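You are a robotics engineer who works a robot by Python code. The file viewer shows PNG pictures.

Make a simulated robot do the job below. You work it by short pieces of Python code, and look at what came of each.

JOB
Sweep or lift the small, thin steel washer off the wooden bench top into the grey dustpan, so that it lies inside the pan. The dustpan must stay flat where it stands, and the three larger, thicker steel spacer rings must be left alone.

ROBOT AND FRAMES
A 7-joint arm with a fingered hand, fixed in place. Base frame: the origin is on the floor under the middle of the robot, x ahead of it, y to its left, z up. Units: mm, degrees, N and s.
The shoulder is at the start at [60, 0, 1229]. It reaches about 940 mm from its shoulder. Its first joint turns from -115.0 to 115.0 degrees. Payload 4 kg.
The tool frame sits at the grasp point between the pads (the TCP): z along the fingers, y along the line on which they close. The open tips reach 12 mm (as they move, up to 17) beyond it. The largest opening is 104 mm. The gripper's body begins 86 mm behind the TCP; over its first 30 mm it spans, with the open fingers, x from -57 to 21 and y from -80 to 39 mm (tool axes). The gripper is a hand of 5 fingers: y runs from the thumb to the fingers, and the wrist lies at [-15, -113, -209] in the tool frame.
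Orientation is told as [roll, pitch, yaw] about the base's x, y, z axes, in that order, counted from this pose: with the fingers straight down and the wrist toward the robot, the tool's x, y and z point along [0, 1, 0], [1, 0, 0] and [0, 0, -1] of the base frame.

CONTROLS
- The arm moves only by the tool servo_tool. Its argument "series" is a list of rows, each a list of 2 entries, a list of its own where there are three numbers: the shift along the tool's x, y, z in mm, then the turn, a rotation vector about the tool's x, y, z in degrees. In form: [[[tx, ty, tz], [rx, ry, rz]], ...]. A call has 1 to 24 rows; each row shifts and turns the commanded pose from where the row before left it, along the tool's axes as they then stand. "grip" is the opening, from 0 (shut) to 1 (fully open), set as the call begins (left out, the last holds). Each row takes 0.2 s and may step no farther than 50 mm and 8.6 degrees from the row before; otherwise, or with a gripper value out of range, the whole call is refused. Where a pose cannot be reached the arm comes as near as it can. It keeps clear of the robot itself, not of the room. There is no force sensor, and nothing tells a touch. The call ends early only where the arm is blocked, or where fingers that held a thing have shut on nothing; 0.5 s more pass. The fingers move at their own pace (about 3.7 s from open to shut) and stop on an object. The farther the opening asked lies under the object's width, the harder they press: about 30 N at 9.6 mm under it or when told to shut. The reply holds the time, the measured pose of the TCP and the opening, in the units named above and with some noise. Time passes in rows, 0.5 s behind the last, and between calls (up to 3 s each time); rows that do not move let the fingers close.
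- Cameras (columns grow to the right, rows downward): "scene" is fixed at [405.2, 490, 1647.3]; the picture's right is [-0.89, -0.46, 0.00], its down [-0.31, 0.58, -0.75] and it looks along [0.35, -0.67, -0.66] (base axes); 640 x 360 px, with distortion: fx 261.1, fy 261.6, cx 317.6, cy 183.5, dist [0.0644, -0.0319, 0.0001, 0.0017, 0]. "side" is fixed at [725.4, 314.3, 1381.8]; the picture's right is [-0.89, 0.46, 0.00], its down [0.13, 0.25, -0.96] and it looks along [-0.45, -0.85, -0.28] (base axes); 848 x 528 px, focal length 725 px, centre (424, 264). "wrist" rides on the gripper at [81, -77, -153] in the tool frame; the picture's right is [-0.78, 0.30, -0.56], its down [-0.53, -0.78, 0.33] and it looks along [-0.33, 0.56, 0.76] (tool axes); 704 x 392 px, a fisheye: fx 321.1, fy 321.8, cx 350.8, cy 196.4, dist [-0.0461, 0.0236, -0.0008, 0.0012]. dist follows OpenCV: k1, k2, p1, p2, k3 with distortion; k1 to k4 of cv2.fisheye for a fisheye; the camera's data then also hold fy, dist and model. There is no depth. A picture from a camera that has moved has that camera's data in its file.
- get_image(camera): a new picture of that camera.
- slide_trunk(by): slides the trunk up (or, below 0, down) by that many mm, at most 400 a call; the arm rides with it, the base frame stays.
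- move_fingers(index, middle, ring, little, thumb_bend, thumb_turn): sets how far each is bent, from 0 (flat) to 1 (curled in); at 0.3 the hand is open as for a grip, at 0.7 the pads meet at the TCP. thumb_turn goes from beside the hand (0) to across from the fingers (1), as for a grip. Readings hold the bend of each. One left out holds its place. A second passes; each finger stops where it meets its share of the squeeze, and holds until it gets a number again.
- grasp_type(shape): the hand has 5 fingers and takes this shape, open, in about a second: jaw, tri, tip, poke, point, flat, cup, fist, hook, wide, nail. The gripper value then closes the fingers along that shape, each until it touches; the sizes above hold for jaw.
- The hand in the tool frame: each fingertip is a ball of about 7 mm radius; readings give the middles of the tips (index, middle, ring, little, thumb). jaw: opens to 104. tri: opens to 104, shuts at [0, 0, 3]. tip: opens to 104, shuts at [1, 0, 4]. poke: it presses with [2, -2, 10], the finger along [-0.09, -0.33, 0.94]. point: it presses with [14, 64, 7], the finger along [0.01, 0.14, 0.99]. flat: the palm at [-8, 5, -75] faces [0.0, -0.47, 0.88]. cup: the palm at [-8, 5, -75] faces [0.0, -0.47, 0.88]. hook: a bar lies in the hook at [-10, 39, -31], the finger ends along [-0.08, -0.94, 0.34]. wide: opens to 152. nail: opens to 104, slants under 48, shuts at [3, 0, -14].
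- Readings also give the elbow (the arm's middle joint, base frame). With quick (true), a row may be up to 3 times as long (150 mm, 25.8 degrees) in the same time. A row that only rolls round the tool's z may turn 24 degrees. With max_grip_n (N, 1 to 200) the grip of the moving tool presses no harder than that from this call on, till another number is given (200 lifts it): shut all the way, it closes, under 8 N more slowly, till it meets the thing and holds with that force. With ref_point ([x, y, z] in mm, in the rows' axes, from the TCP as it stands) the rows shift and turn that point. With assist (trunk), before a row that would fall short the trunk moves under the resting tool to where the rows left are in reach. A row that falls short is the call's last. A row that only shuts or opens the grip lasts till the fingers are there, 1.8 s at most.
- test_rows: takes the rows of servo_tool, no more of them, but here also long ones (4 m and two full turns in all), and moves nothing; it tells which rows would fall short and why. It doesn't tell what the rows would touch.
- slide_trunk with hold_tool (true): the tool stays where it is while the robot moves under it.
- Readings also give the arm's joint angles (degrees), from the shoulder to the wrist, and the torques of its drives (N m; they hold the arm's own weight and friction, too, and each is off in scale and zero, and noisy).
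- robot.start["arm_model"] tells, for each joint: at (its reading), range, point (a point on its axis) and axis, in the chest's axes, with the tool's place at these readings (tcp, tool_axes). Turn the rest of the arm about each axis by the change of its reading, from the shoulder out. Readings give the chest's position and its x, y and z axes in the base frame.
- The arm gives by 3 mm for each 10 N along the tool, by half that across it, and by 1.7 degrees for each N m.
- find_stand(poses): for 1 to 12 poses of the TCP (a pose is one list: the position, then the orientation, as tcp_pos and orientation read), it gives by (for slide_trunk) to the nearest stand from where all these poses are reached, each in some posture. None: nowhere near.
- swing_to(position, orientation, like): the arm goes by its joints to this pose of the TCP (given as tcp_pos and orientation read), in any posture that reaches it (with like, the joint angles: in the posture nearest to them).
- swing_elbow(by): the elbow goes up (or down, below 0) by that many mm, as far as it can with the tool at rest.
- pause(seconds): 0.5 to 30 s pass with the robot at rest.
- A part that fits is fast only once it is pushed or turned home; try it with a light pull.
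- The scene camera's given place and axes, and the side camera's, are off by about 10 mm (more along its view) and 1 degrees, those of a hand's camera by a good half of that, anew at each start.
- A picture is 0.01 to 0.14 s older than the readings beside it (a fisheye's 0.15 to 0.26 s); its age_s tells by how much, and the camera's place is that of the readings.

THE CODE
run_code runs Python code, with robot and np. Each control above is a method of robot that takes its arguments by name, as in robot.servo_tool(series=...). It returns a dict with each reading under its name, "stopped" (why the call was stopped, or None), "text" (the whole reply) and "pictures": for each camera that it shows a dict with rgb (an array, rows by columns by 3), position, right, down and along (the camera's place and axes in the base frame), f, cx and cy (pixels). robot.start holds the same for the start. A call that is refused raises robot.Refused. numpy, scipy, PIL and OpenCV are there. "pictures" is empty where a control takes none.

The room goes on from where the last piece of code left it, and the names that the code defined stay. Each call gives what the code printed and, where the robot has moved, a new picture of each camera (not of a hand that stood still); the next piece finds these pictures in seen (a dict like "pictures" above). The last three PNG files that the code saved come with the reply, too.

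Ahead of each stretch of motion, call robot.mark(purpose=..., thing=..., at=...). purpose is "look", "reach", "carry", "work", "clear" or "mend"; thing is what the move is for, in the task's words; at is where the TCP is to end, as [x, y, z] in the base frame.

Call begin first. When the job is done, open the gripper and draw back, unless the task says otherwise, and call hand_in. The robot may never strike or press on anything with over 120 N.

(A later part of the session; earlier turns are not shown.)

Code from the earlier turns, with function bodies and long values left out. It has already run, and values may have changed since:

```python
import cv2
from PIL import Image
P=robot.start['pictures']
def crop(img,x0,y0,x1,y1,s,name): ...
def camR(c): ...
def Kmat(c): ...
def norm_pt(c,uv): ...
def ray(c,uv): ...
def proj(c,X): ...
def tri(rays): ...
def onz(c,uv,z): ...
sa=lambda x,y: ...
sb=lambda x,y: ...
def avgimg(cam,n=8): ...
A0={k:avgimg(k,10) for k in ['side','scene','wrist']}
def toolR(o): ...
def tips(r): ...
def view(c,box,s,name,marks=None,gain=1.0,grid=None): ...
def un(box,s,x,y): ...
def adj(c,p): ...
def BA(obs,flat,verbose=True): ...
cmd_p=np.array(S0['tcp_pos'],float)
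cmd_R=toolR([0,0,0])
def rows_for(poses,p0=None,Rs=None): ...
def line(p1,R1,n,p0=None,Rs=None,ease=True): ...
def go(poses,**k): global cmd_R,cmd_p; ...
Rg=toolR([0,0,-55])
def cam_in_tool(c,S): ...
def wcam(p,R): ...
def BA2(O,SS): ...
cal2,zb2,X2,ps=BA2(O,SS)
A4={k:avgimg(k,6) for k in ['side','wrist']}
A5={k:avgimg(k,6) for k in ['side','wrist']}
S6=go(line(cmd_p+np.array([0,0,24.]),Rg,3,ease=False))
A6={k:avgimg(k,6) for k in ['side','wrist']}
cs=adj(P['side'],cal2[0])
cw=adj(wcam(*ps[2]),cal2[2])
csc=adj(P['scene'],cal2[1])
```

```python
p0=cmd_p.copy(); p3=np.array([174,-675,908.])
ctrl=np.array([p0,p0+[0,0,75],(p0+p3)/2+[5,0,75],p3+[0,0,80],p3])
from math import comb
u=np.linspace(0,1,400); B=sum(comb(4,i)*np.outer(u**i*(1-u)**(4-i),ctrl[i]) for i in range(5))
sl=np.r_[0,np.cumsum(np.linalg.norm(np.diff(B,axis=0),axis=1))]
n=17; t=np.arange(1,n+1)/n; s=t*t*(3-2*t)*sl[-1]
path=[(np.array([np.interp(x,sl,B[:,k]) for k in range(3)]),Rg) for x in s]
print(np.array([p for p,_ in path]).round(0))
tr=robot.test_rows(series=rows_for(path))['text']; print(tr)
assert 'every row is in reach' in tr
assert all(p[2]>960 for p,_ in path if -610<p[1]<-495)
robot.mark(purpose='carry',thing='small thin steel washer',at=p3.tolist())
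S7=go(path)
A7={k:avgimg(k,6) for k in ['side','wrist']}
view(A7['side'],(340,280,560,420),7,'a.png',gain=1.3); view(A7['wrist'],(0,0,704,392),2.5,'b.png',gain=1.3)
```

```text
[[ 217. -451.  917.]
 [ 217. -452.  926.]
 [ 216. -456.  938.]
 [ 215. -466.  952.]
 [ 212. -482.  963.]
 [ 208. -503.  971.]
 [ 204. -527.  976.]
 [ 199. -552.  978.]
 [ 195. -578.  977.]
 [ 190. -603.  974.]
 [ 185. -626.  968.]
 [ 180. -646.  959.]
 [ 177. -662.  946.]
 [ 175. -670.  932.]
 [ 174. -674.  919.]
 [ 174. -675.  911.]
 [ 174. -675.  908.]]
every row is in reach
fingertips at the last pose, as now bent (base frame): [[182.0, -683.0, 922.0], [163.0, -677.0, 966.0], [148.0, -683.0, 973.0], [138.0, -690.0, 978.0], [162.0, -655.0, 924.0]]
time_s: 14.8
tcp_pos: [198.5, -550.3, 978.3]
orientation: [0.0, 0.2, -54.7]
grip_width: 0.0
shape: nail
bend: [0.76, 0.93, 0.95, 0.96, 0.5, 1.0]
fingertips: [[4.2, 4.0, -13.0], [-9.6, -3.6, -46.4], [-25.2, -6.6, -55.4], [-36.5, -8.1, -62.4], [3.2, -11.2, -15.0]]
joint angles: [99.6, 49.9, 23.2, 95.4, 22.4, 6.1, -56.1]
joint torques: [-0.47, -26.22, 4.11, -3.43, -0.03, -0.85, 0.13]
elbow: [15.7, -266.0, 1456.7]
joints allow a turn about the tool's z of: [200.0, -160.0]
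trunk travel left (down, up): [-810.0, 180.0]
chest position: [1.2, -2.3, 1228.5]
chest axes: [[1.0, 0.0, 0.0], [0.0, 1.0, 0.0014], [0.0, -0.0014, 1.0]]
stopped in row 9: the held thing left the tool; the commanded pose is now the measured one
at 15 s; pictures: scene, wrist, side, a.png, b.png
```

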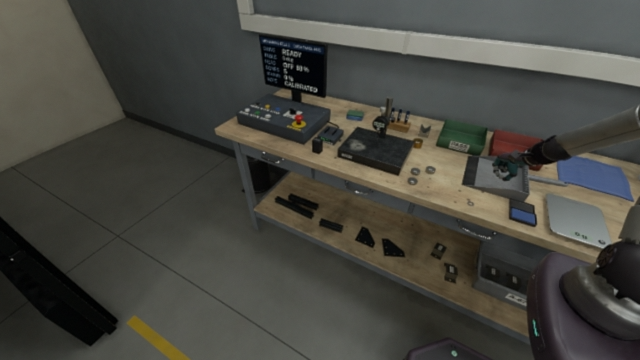

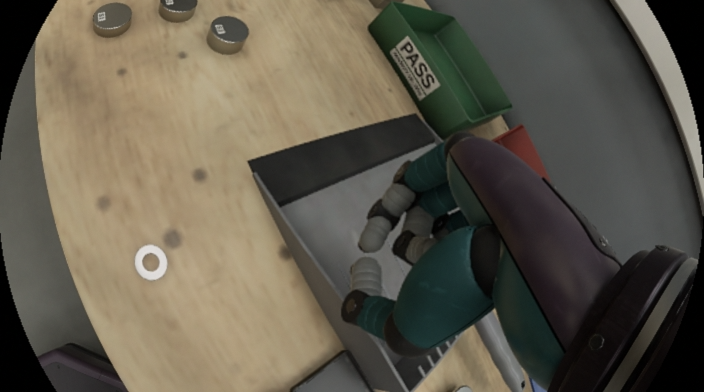

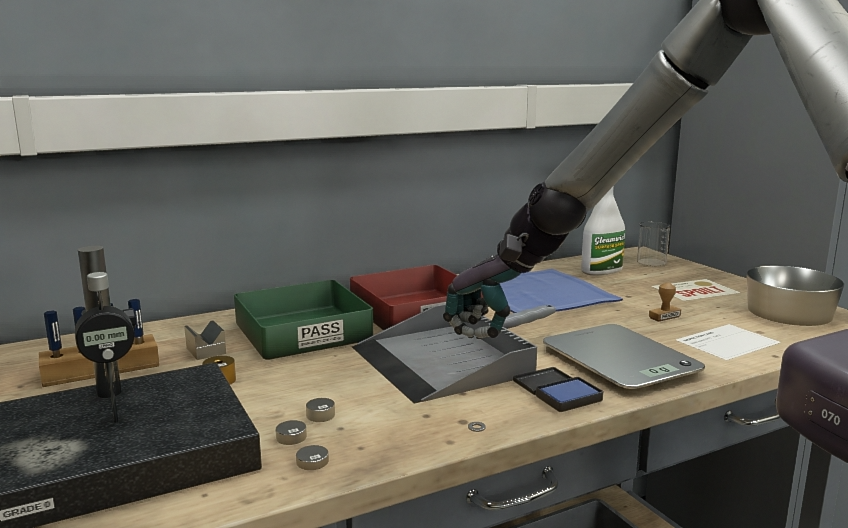

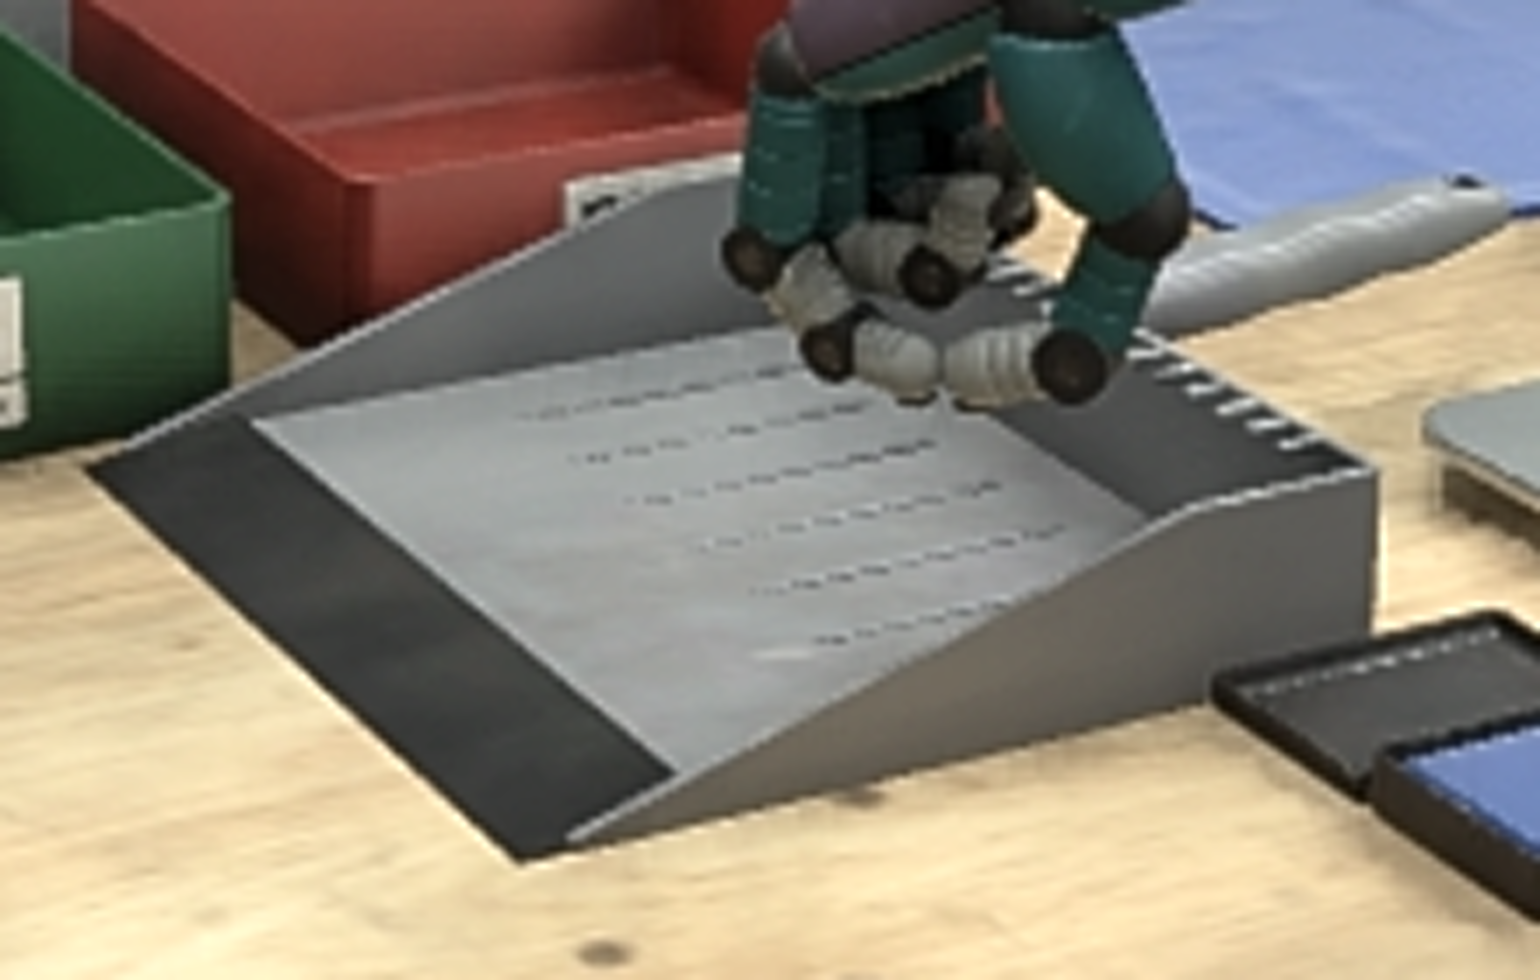

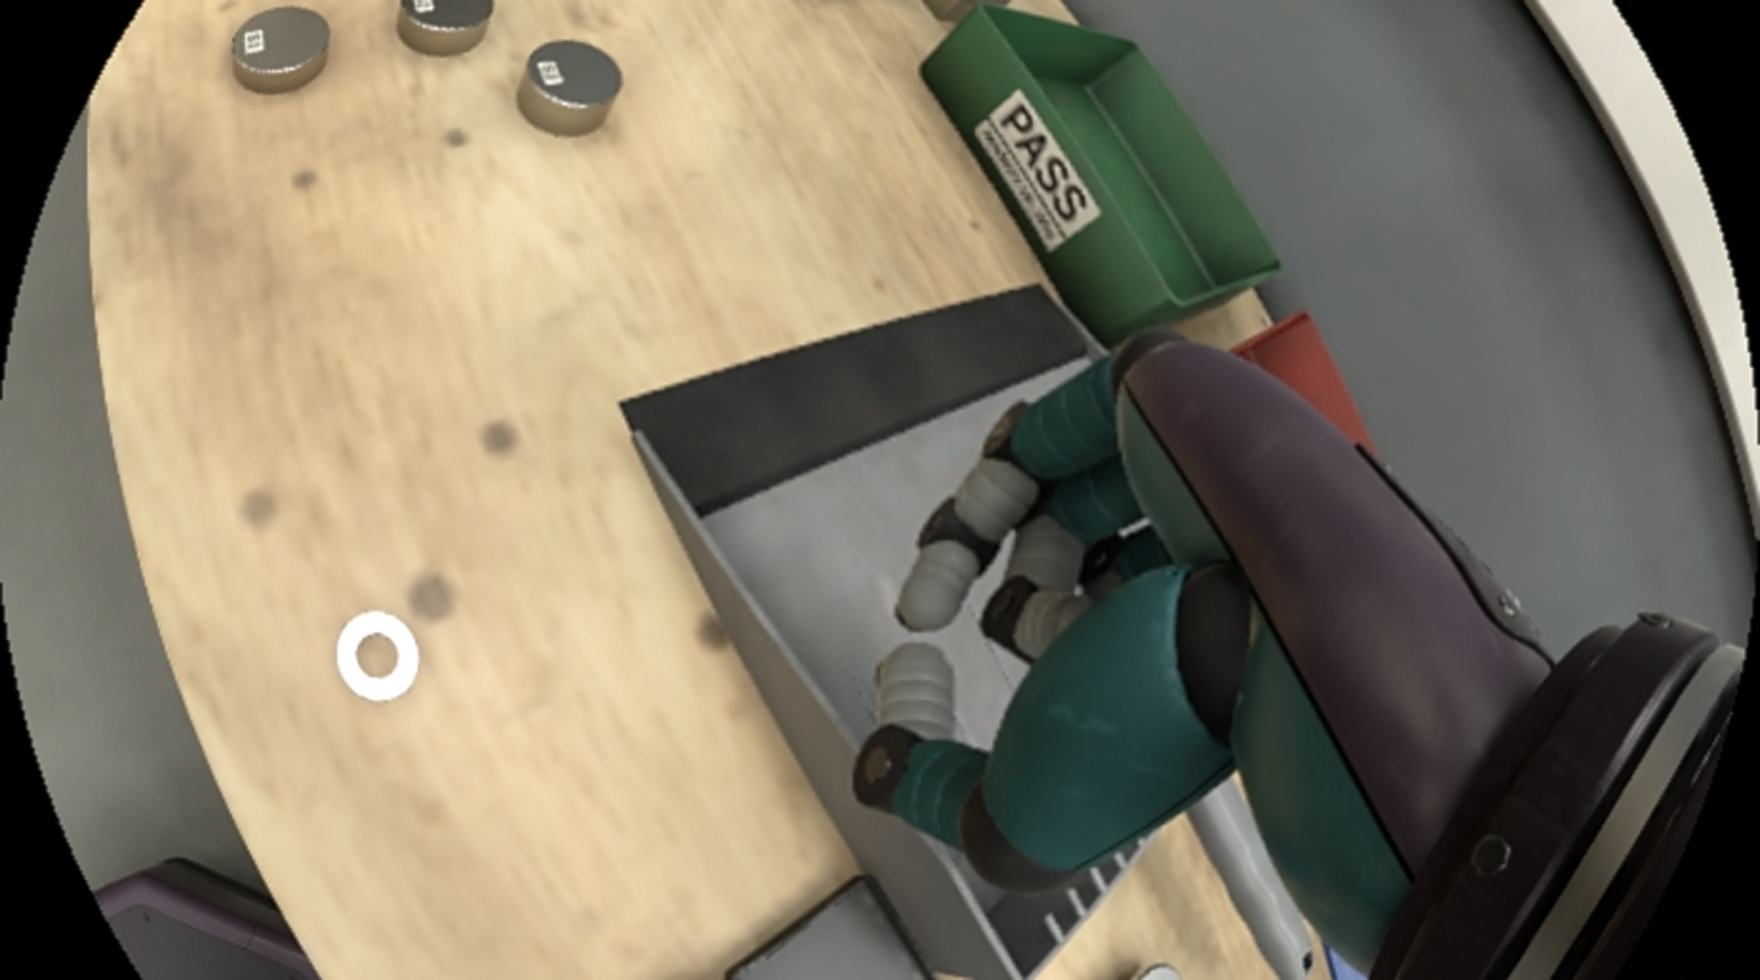

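```python
cmd_p=np.array(S7['tcp_pos'],float); cmd_R=toolR(S7['orientation'])
ct=adj(wcam(np.zeros(3),np.eye(3)),cal2[2])   # wrist camera in the tool frame
for nm,q in [('S3',(517,576)),('S4',(537,571)),('S5',(519,612))]:
    print(nm,[onz(ct,un((290,170),7,*q),z).round(1) for z in(-8.5,-9.5)])
c7=adj(wcam(cmd_p,cmd_R),cal2[2])
print('washer',onz(c7,un((0,0),2.5,377.5,656),902.3),'knot1',onz(c7,un((0,0),2.5,432,596),900),X2['knot1'],'knot3',onz(c7,un((0,0),2.5,259,508),900),X2['knot3'])
def tile(L,name):
    ims=[cv2.resize((255*(c['rgb'][b[1]:b[3],b[0]:b[2]]/255.)**g).astype(np.uint8),None,fx=s,fy=s,interpolation=cv2.INTER_CUBIC) for c,b,s,g in L]
    Image.fromarray(np.hstack(ims)).save(name)
tile([(A0['side'],(45,335,100,395),14,.6),(A0['side'],(230,295,285,355),14,.6)],'a.png')
tile([(A,(335,205,400,305),9,.6) for A in(A5['wrist'],A6['wrist'],A7['wrist'])],'b.png')
tile([(A5['side'],(478,402,528,432),18,.7),(A6['side'],(478,387,528,417),18,.7)],'c.png')
```

```text
S3 [array([ 3.5, -0.5, -8.5]), array([ 4.1, -1. , -9.5])]
S4 [array([ 1.9,  0.8, -8.5]), array([ 2.5,  0.3, -9.5])]
S5 [array([ 2.4, -3.2, -8.5]), array([ 3. , -3.7, -9.5])]
washer [ 255.1271525  -449.01508705  902.3       ] knot1 [ 264.49844856 -471.12005313  900.        ] [ 263.23239218 -467.29596076  900.0024962 ] knot3 [ 307.11071714 -430.94373198  900.        ] [ 306.10770587 -427.19298693  900.0504186 ]
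at 15 s; pictures: a.png, b.png, c.png
```

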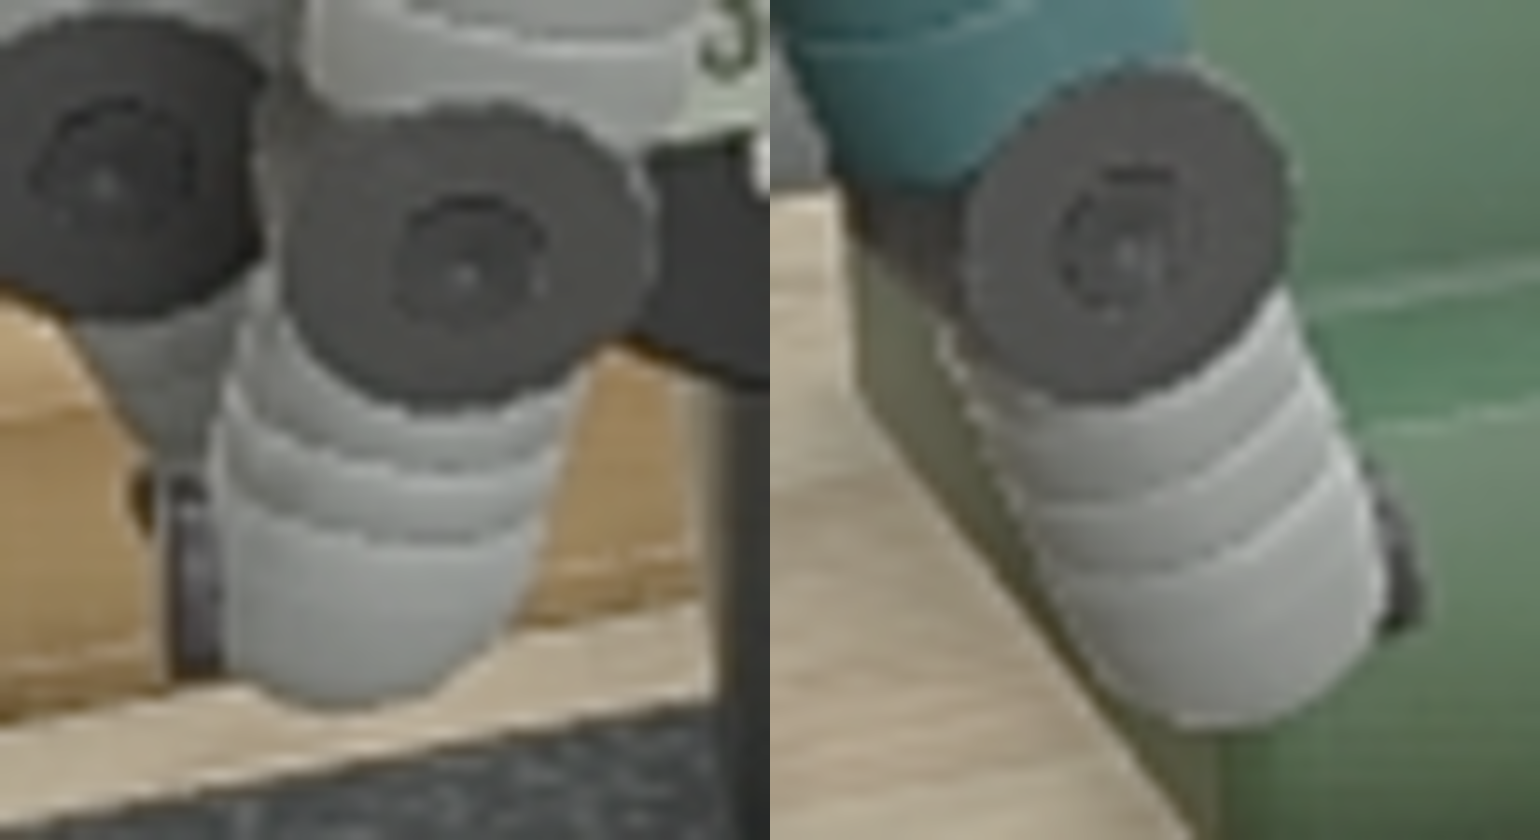

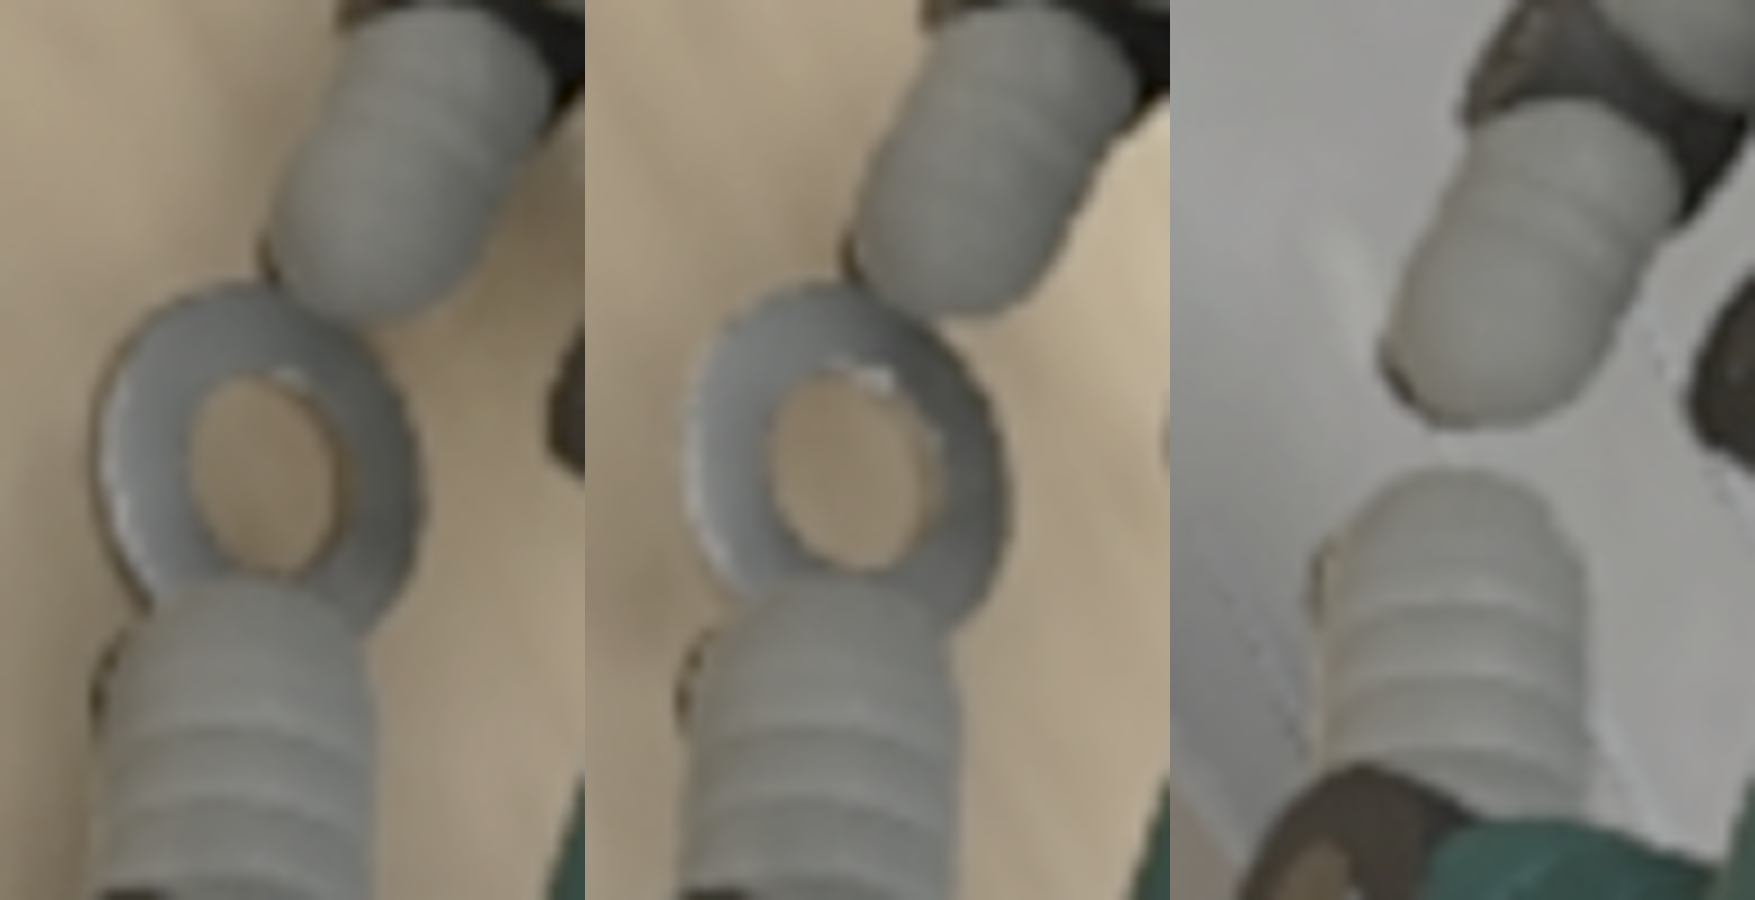

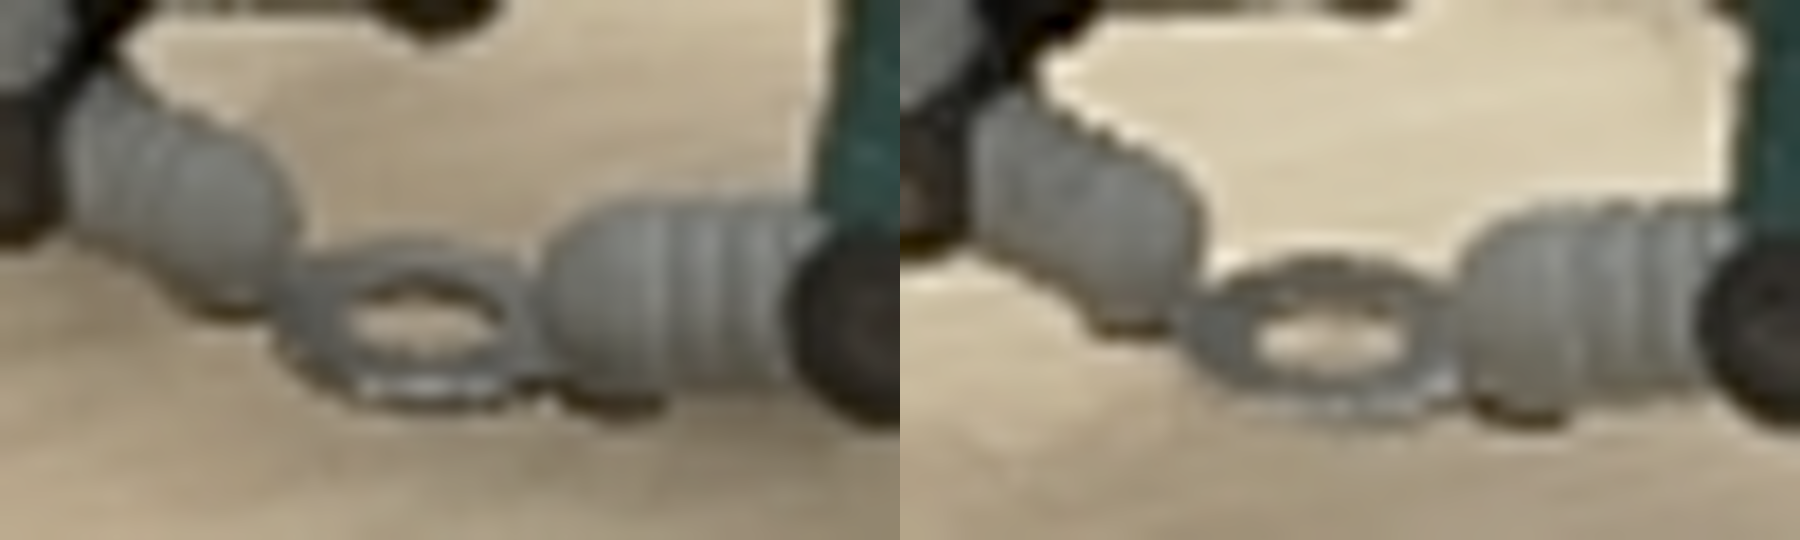

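```python
def bez(ctrl,n,R1):
    ctrl=np.array(ctrl,float); m=len(ctrl)-1
    u=np.linspace(0,1,400); B=sum(comb(m,i)*np.outer(u**i*(1-u)**(m-i),ctrl[i]) for i in range(m+1))
    sl=np.r_[0,np.cumsum(np.linalg.norm(np.diff(B,axis=0),axis=1))]
    t=np.arange(1,n+1)/n; s=t*t*(3-2*t)*sl[-1]; Rs=[R for _,R in line(ctrl[-1],R1,n)]
    return [(np.array([np.interp(x,sl,B[:,k]) for k in range(3)]),R) for x,R in zip(s,Rs)]
wsh=np.array([253.9,-445.2,902.])
print('side check',onz(cs,(477,426.3),902))
tgt=wsh-Rg@np.array([2.5,-0.5,0])
robot.mark(purpose='mend',thing='small thin steel washer',at=tgt.round(1).tolist())
S8=go(bez([cmd_p,[235,-475,978],tgt+[0,0,45],tgt],10,Rg),grip=31/104)
A8={k:avgimg(k,6) for k in ['side','wrist']}
T8=tips(S8)
view(A8['side'],(428,377,548,457),12,'a.png',proj(cs,np.vstack([T8[[0,4]],wsh])),1.3)
view(A8['wrist'],(290,170,450,350),7,'b.png',proj(ct,[[2.5,-0.5,S8['tcp_pos'][2]-902.3]]),1.3)
print(A8['wrist']['age_s'],A8['side']['age_s'])
```

```text
side check [ 254.4960987 -443.7723936  902.       ]
time_s: 17.3
tcp_pos: [252.2, -447.2, 902.0]
orientation: [-0.1, 0.1, -54.8]
grip_width: 30.5
shape: nail
bend: [0.7, 0.93, 0.95, 0.96, 0.5, 1.0]
fingertips: [[2.2, 23.2, -12.9], [-9.6, -3.6, -46.4], [-25.2, -6.6, -55.4], [-36.5, -8.1, -62.4], [1.9, -23.3, -14.7]]
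joint angles: [98.0, 57.6, 30.0, 110.7, 18.6, -18.2, -52.9]
joint torques: [-0.59, -23.59, 5.32, -1.68, -0.34, -0.91, 0.1]
elbow: [17.5, -288.3, 1415.4]
joints allow a turn about the tool's z of: [290.0, -200.0]
trunk travel left (down, up): [-810.0, 180.0]
chest position: [1.4, -2.0, 1228.5]
chest axes: [[1.0, 0.0, -0.0001], [0.0, 1.0, 0.0012], [0.0001, -0.0012, 1.0]]
0.211 0.031
at 17 s; pictures: scene, wrist, side, a.png, b.png
```

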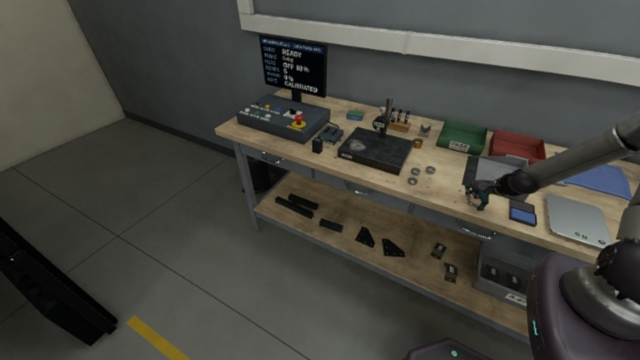

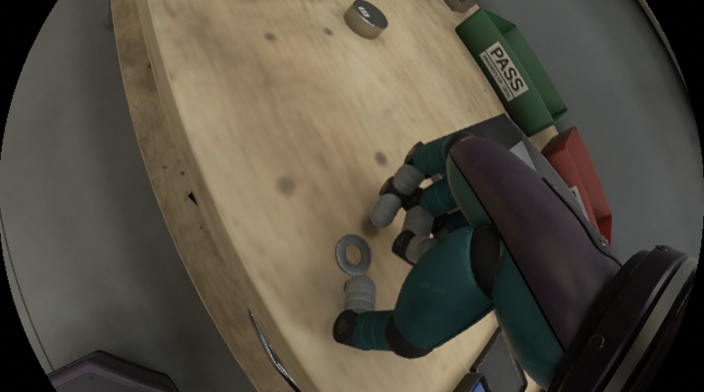

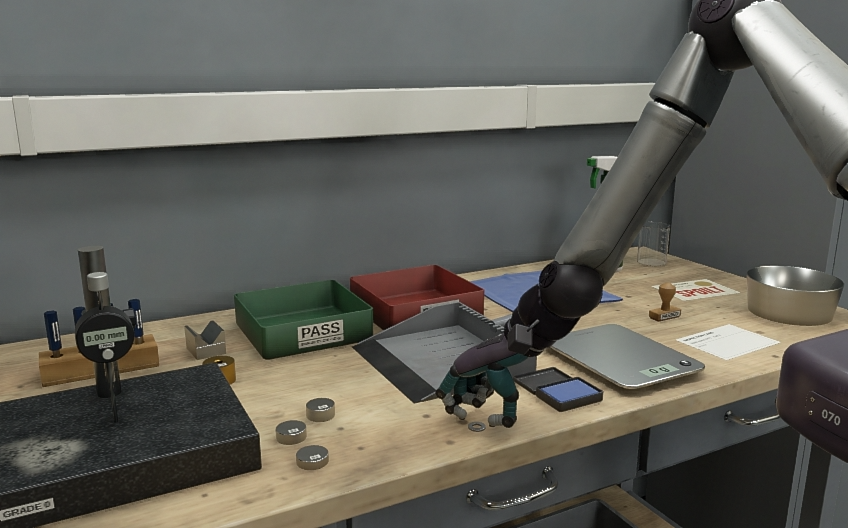

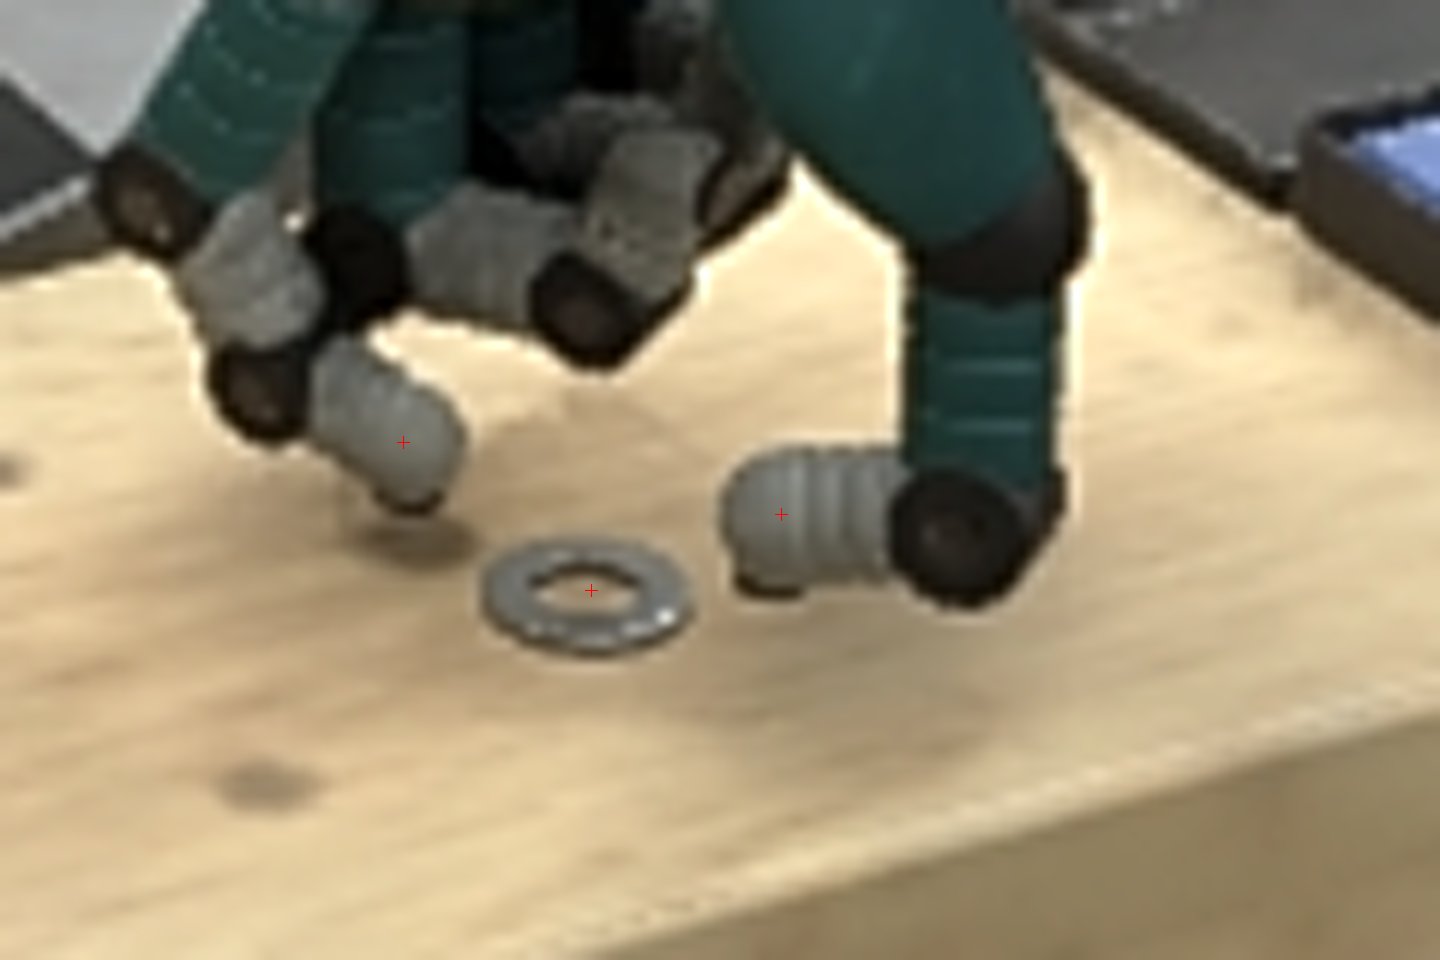

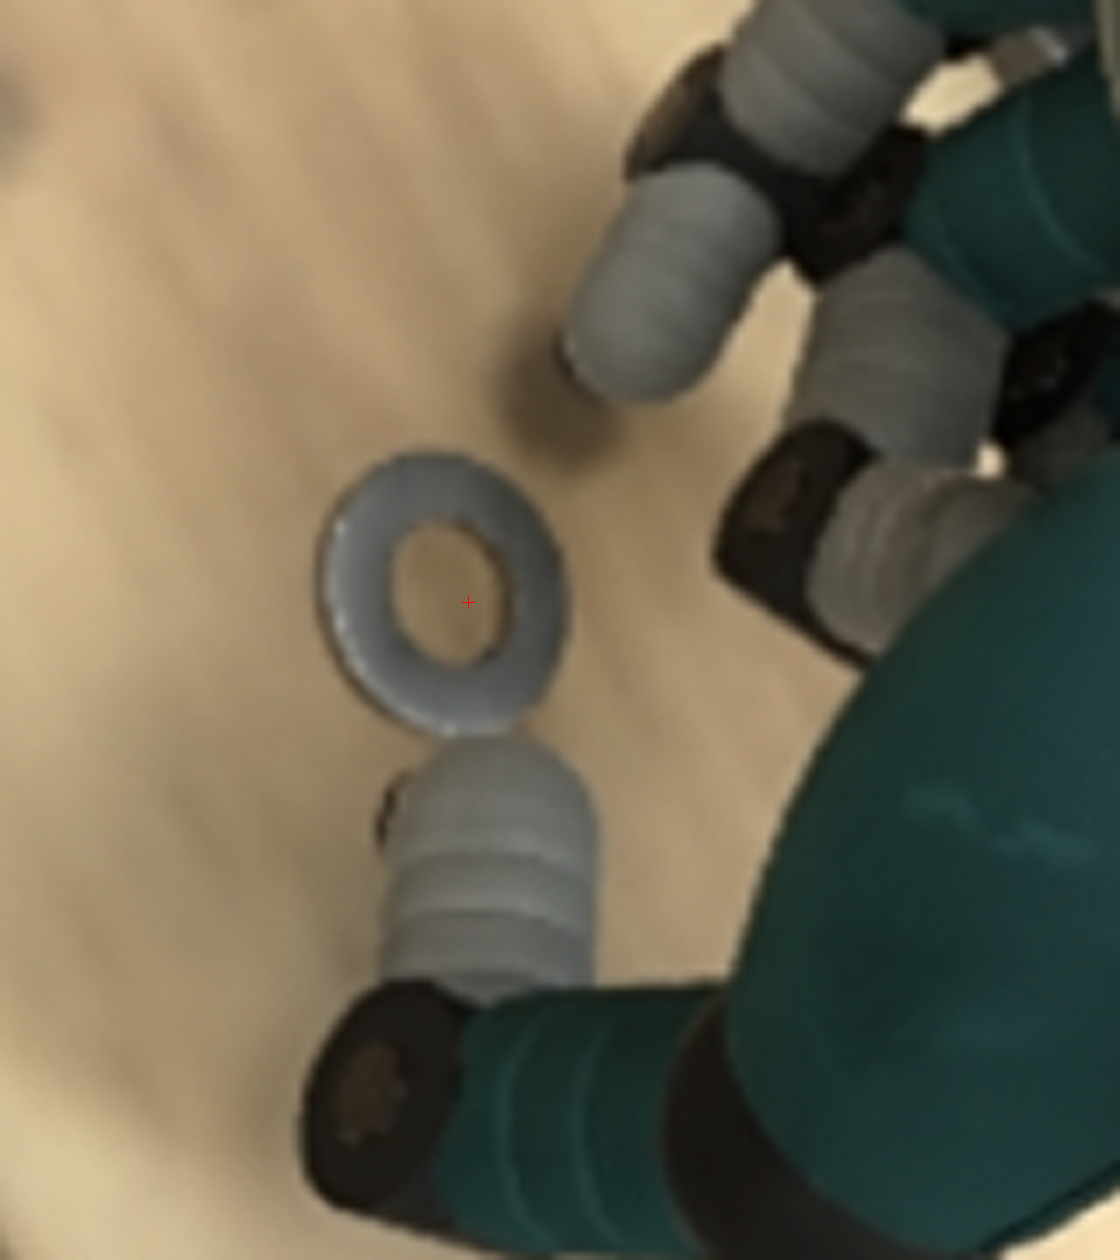

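```python
wb=lambda x,y:un((290,170),7,x,y)
def fit_washer(c,uv0,z):
    g=cv2.cvtColor(c['rgb'],cv2.COLOR_RGB2LAB)[...,2].astype(float)
    x0=onz(ct,uv0,z); return x0.round(2)
print('S5 tips',onz(ct,wb(608,412),-14.1).round(1),onz(ct,wb(505,795),-14.9).round(1),'washer',onz(ct,wb(519,612),-8.7).round(1))
print('S8 tips',onz(ct,wb(645,322),-12.9).round(1),onz(ct,wb(493,838),-14.7).round(1),'washer',onz(ct,wb(446,593),-0.5).round(1))
print('S2 washer',onz(ct,wb(462,596),-0.5).round(1))
# overlay model balls and washer on the grip picture
def circ(C,r,n,N=60):
    n=np.array(n,float);n/=np.linalg.norm(n);a=np.cross(n,[0,1,0]);a/=np.linalg.norm(a);b=np.cross(n,a);t=np.linspace(0,2*np.pi,N)
    return np.array(C)+r*(np.outer(np.cos(t),a)+np.outer(np.sin(t),b))
box=(335,205,400,305);s=14
im=cv2.resize((255*(A6['wrist']['rgb'][box[1]:box[3],box[0]:box[2]]/255.)**.6).astype(np.uint8),None,fx=s,fy=s,interpolation=cv2.INTER_CUBIC)
for C,r,n in [(S6['fingertips'][0],7.2,None),(S6['fingertips'][4],8,None),([2.6,-3.4,-8.2],12,[0,0,1])]:
    n=np.array(C)-ct['position'] if n is None else n
    for u,v in proj(ct,circ(C,r,n)): cv2.circle(im,(int((u-box[0]+.5)*s),int((v-box[1]+.5)*s)),2,(255,0,0),-1)
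Image.fromarray(im).save('a.png')
```

```text
S5 tips [  3.3  13.4 -14.1] [  2.5 -20.1 -14.9] washer [ 2.5 -3.3 -8.7]
S8 tips [  1.7  23.7 -12.9] [  2.2 -23.5 -14.7] washer [ 4.8 -0.9 -0.5]
S2 washer [ 3.3 -0.4 -0.5]
at 17 s; pictures: a.png
```

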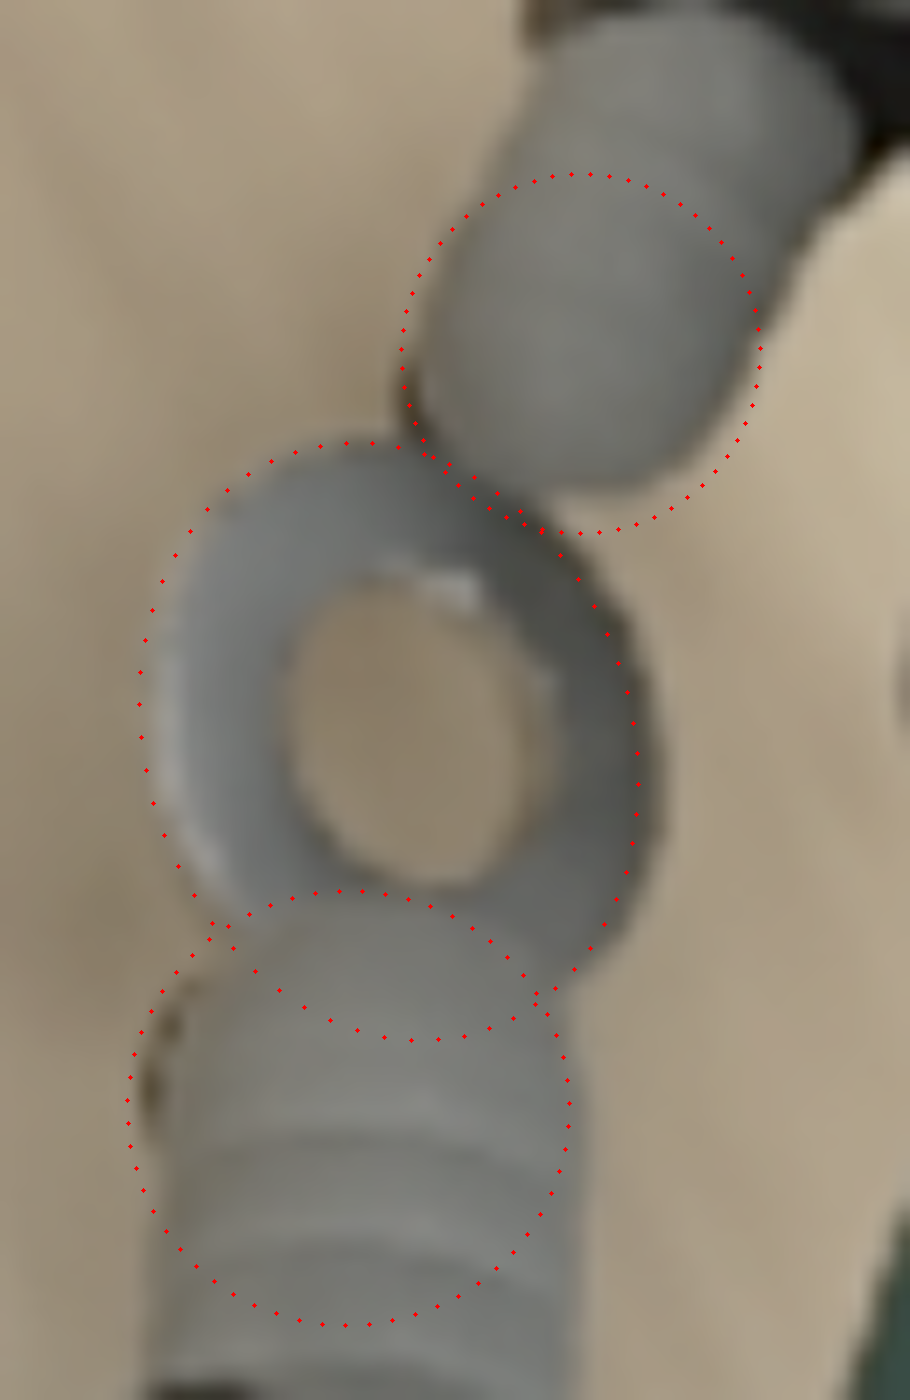

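```python
d=Rg@np.array([1.7,-0.4,10.7])
robot.mark(purpose='mend',thing='small thin steel washer',at=[253.4,-445.9,893.7])
p=cmd_p.copy()
S9=go([(p+d*[.8,.8,.4],Rg),(p+d*[1,1,.78],Rg),(p+d*[1,1,.95],Rg),(p+d,Rg)])
A9={k:avgimg(k,6) for k in ['side','wrist']}
view(A9['side'],(428,377,548,457),12,'a.png',gain=1.3)
view(A9['wrist'],(290,170,450,350),7,'b.png',proj(ct,np.vstack([[[2.9,-0.5,-8.7]],circ([2.9,-0.5,-8.7],12,[0,0,1],13)])),1.3)
```

```text
time_s: 18.2
tcp_pos: [252.7, -447.2, 894.6]
orientation: [-0.1, 0.0, -54.8]
grip_width: 30.7
shape: nail
bend: [0.7, 0.93, 0.95, 0.96, 0.5, 1.0]
fingertips: [[2.2, 23.3, -14.2], [-9.6, -3.6, -46.4], [-25.2, -6.6, -55.4], [-36.5, -8.1, -62.4], [1.9, -23.3, -14.7]]
joint angles: [98.8, 59.4, 31.1, 110.5, 19.4, -19.7, -55.0]
joint torques: [-0.59, -20.72, 4.78, -0.93, -0.26, -0.46, 0.09]
elbow: [10.8, -299.9, 1405.1]
joints allow a turn about the tool's z of: [290.0, -200.0]
trunk travel left (down, up): [-810.0, 180.0]
chest position: [-0.7, -2.0, 1227.9]
chest axes: [[1.0, 0.0, 0.0], [0.0, 1.0, 0.001], [0.0, -0.001, 1.0]]
at 18 s; pictures: scene, wrist, side, a.png, b.png
```

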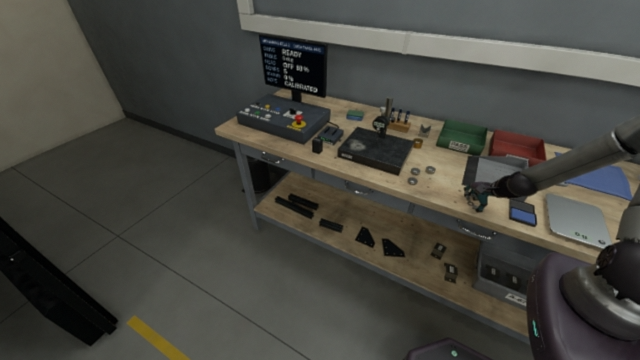

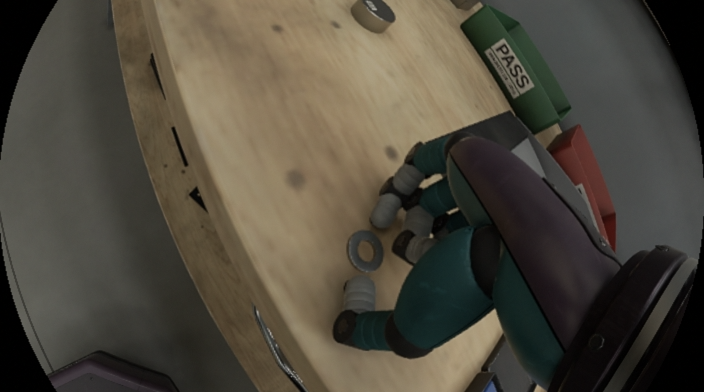

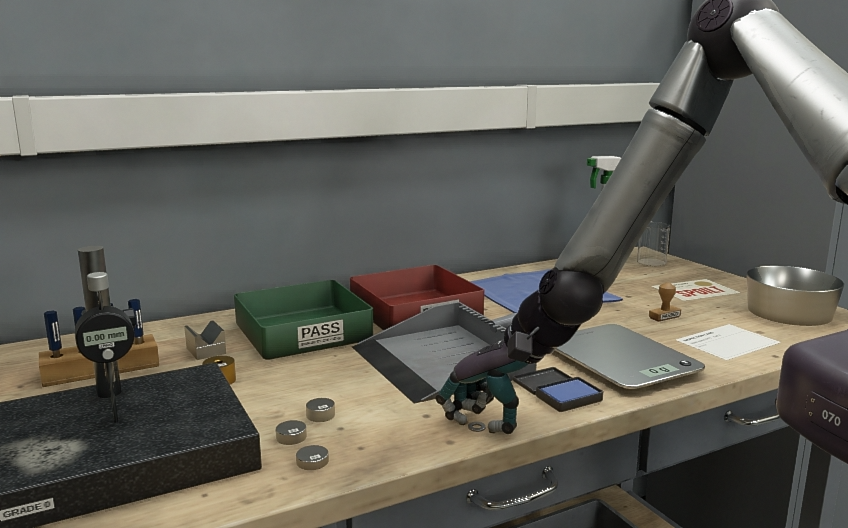

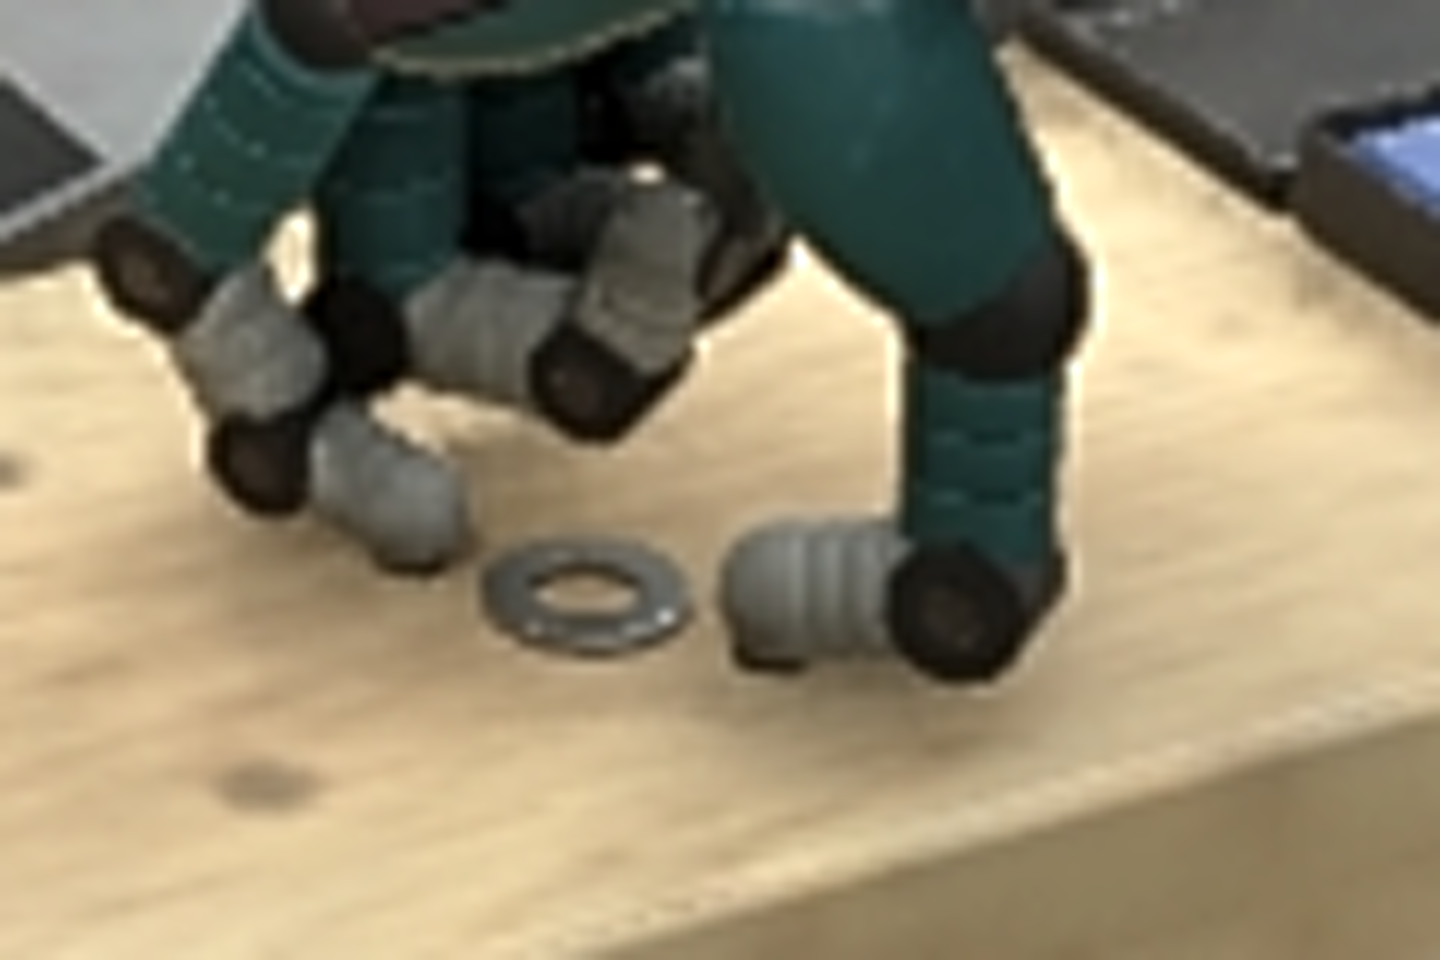

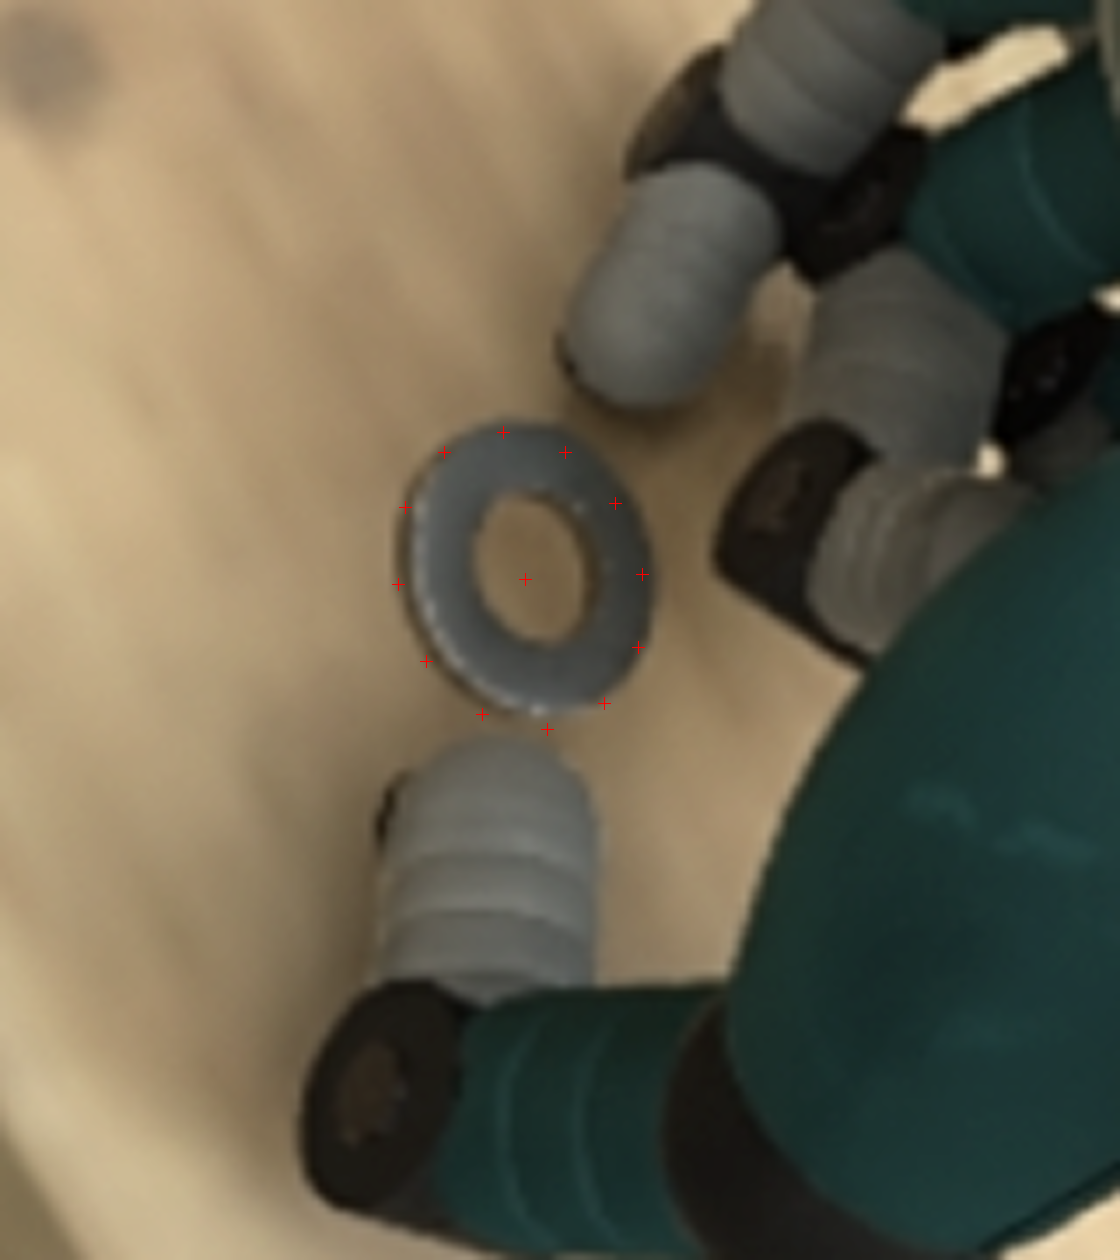

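```python
S10=go([(cmd_p,cmd_R)],grip=0,max_grip_n=2.5)
A10={k:avgimg(k,6) for k in ['side','wrist']}
view(A10['side'],(428,377,548,457),12,'a.png',gain=1.3)
view(A10['wrist'],(290,170,450,350),7,'b.png',gain=1.3)
```

```text
time_s: 19.6
tcp_pos: [253.1, -446.8, 894.7]
orientation: [-0.1, 0.0, -54.8]
grip_width: 18.8
shape: nail
bend: [0.73, 0.96, 0.97, 0.99, 0.5, 1.0]
fingertips: [[3.1, 16.1, -13.9], [-10.0, -4.7, -51.0], [-24.9, -7.2, -59.3], [-37.0, -7.4, -65.0], [2.7, -19.4, -14.9]]
joint angles: [98.8, 59.4, 31.1, 110.5, 19.4, -19.7, -55.0]
joint torques: [0.04, -21.13, 3.7, -0.32, -0.07, -0.43, 0.04]
elbow: [10.8, -299.9, 1405.1]
joints allow a turn about the tool's z of: [290.0, -200.0]
trunk travel left (down, up): [-810.0, 180.0]
chest position: [-0.8, -1.7, 1227.9]
chest axes: [[1.0, 0.0, 0.0001], [0.0, 1.0, 0.0008], [-0.0001, -0.0008, 1.0]]
at 20 s; pictures: scene, wrist, side, a.png, b.png
```

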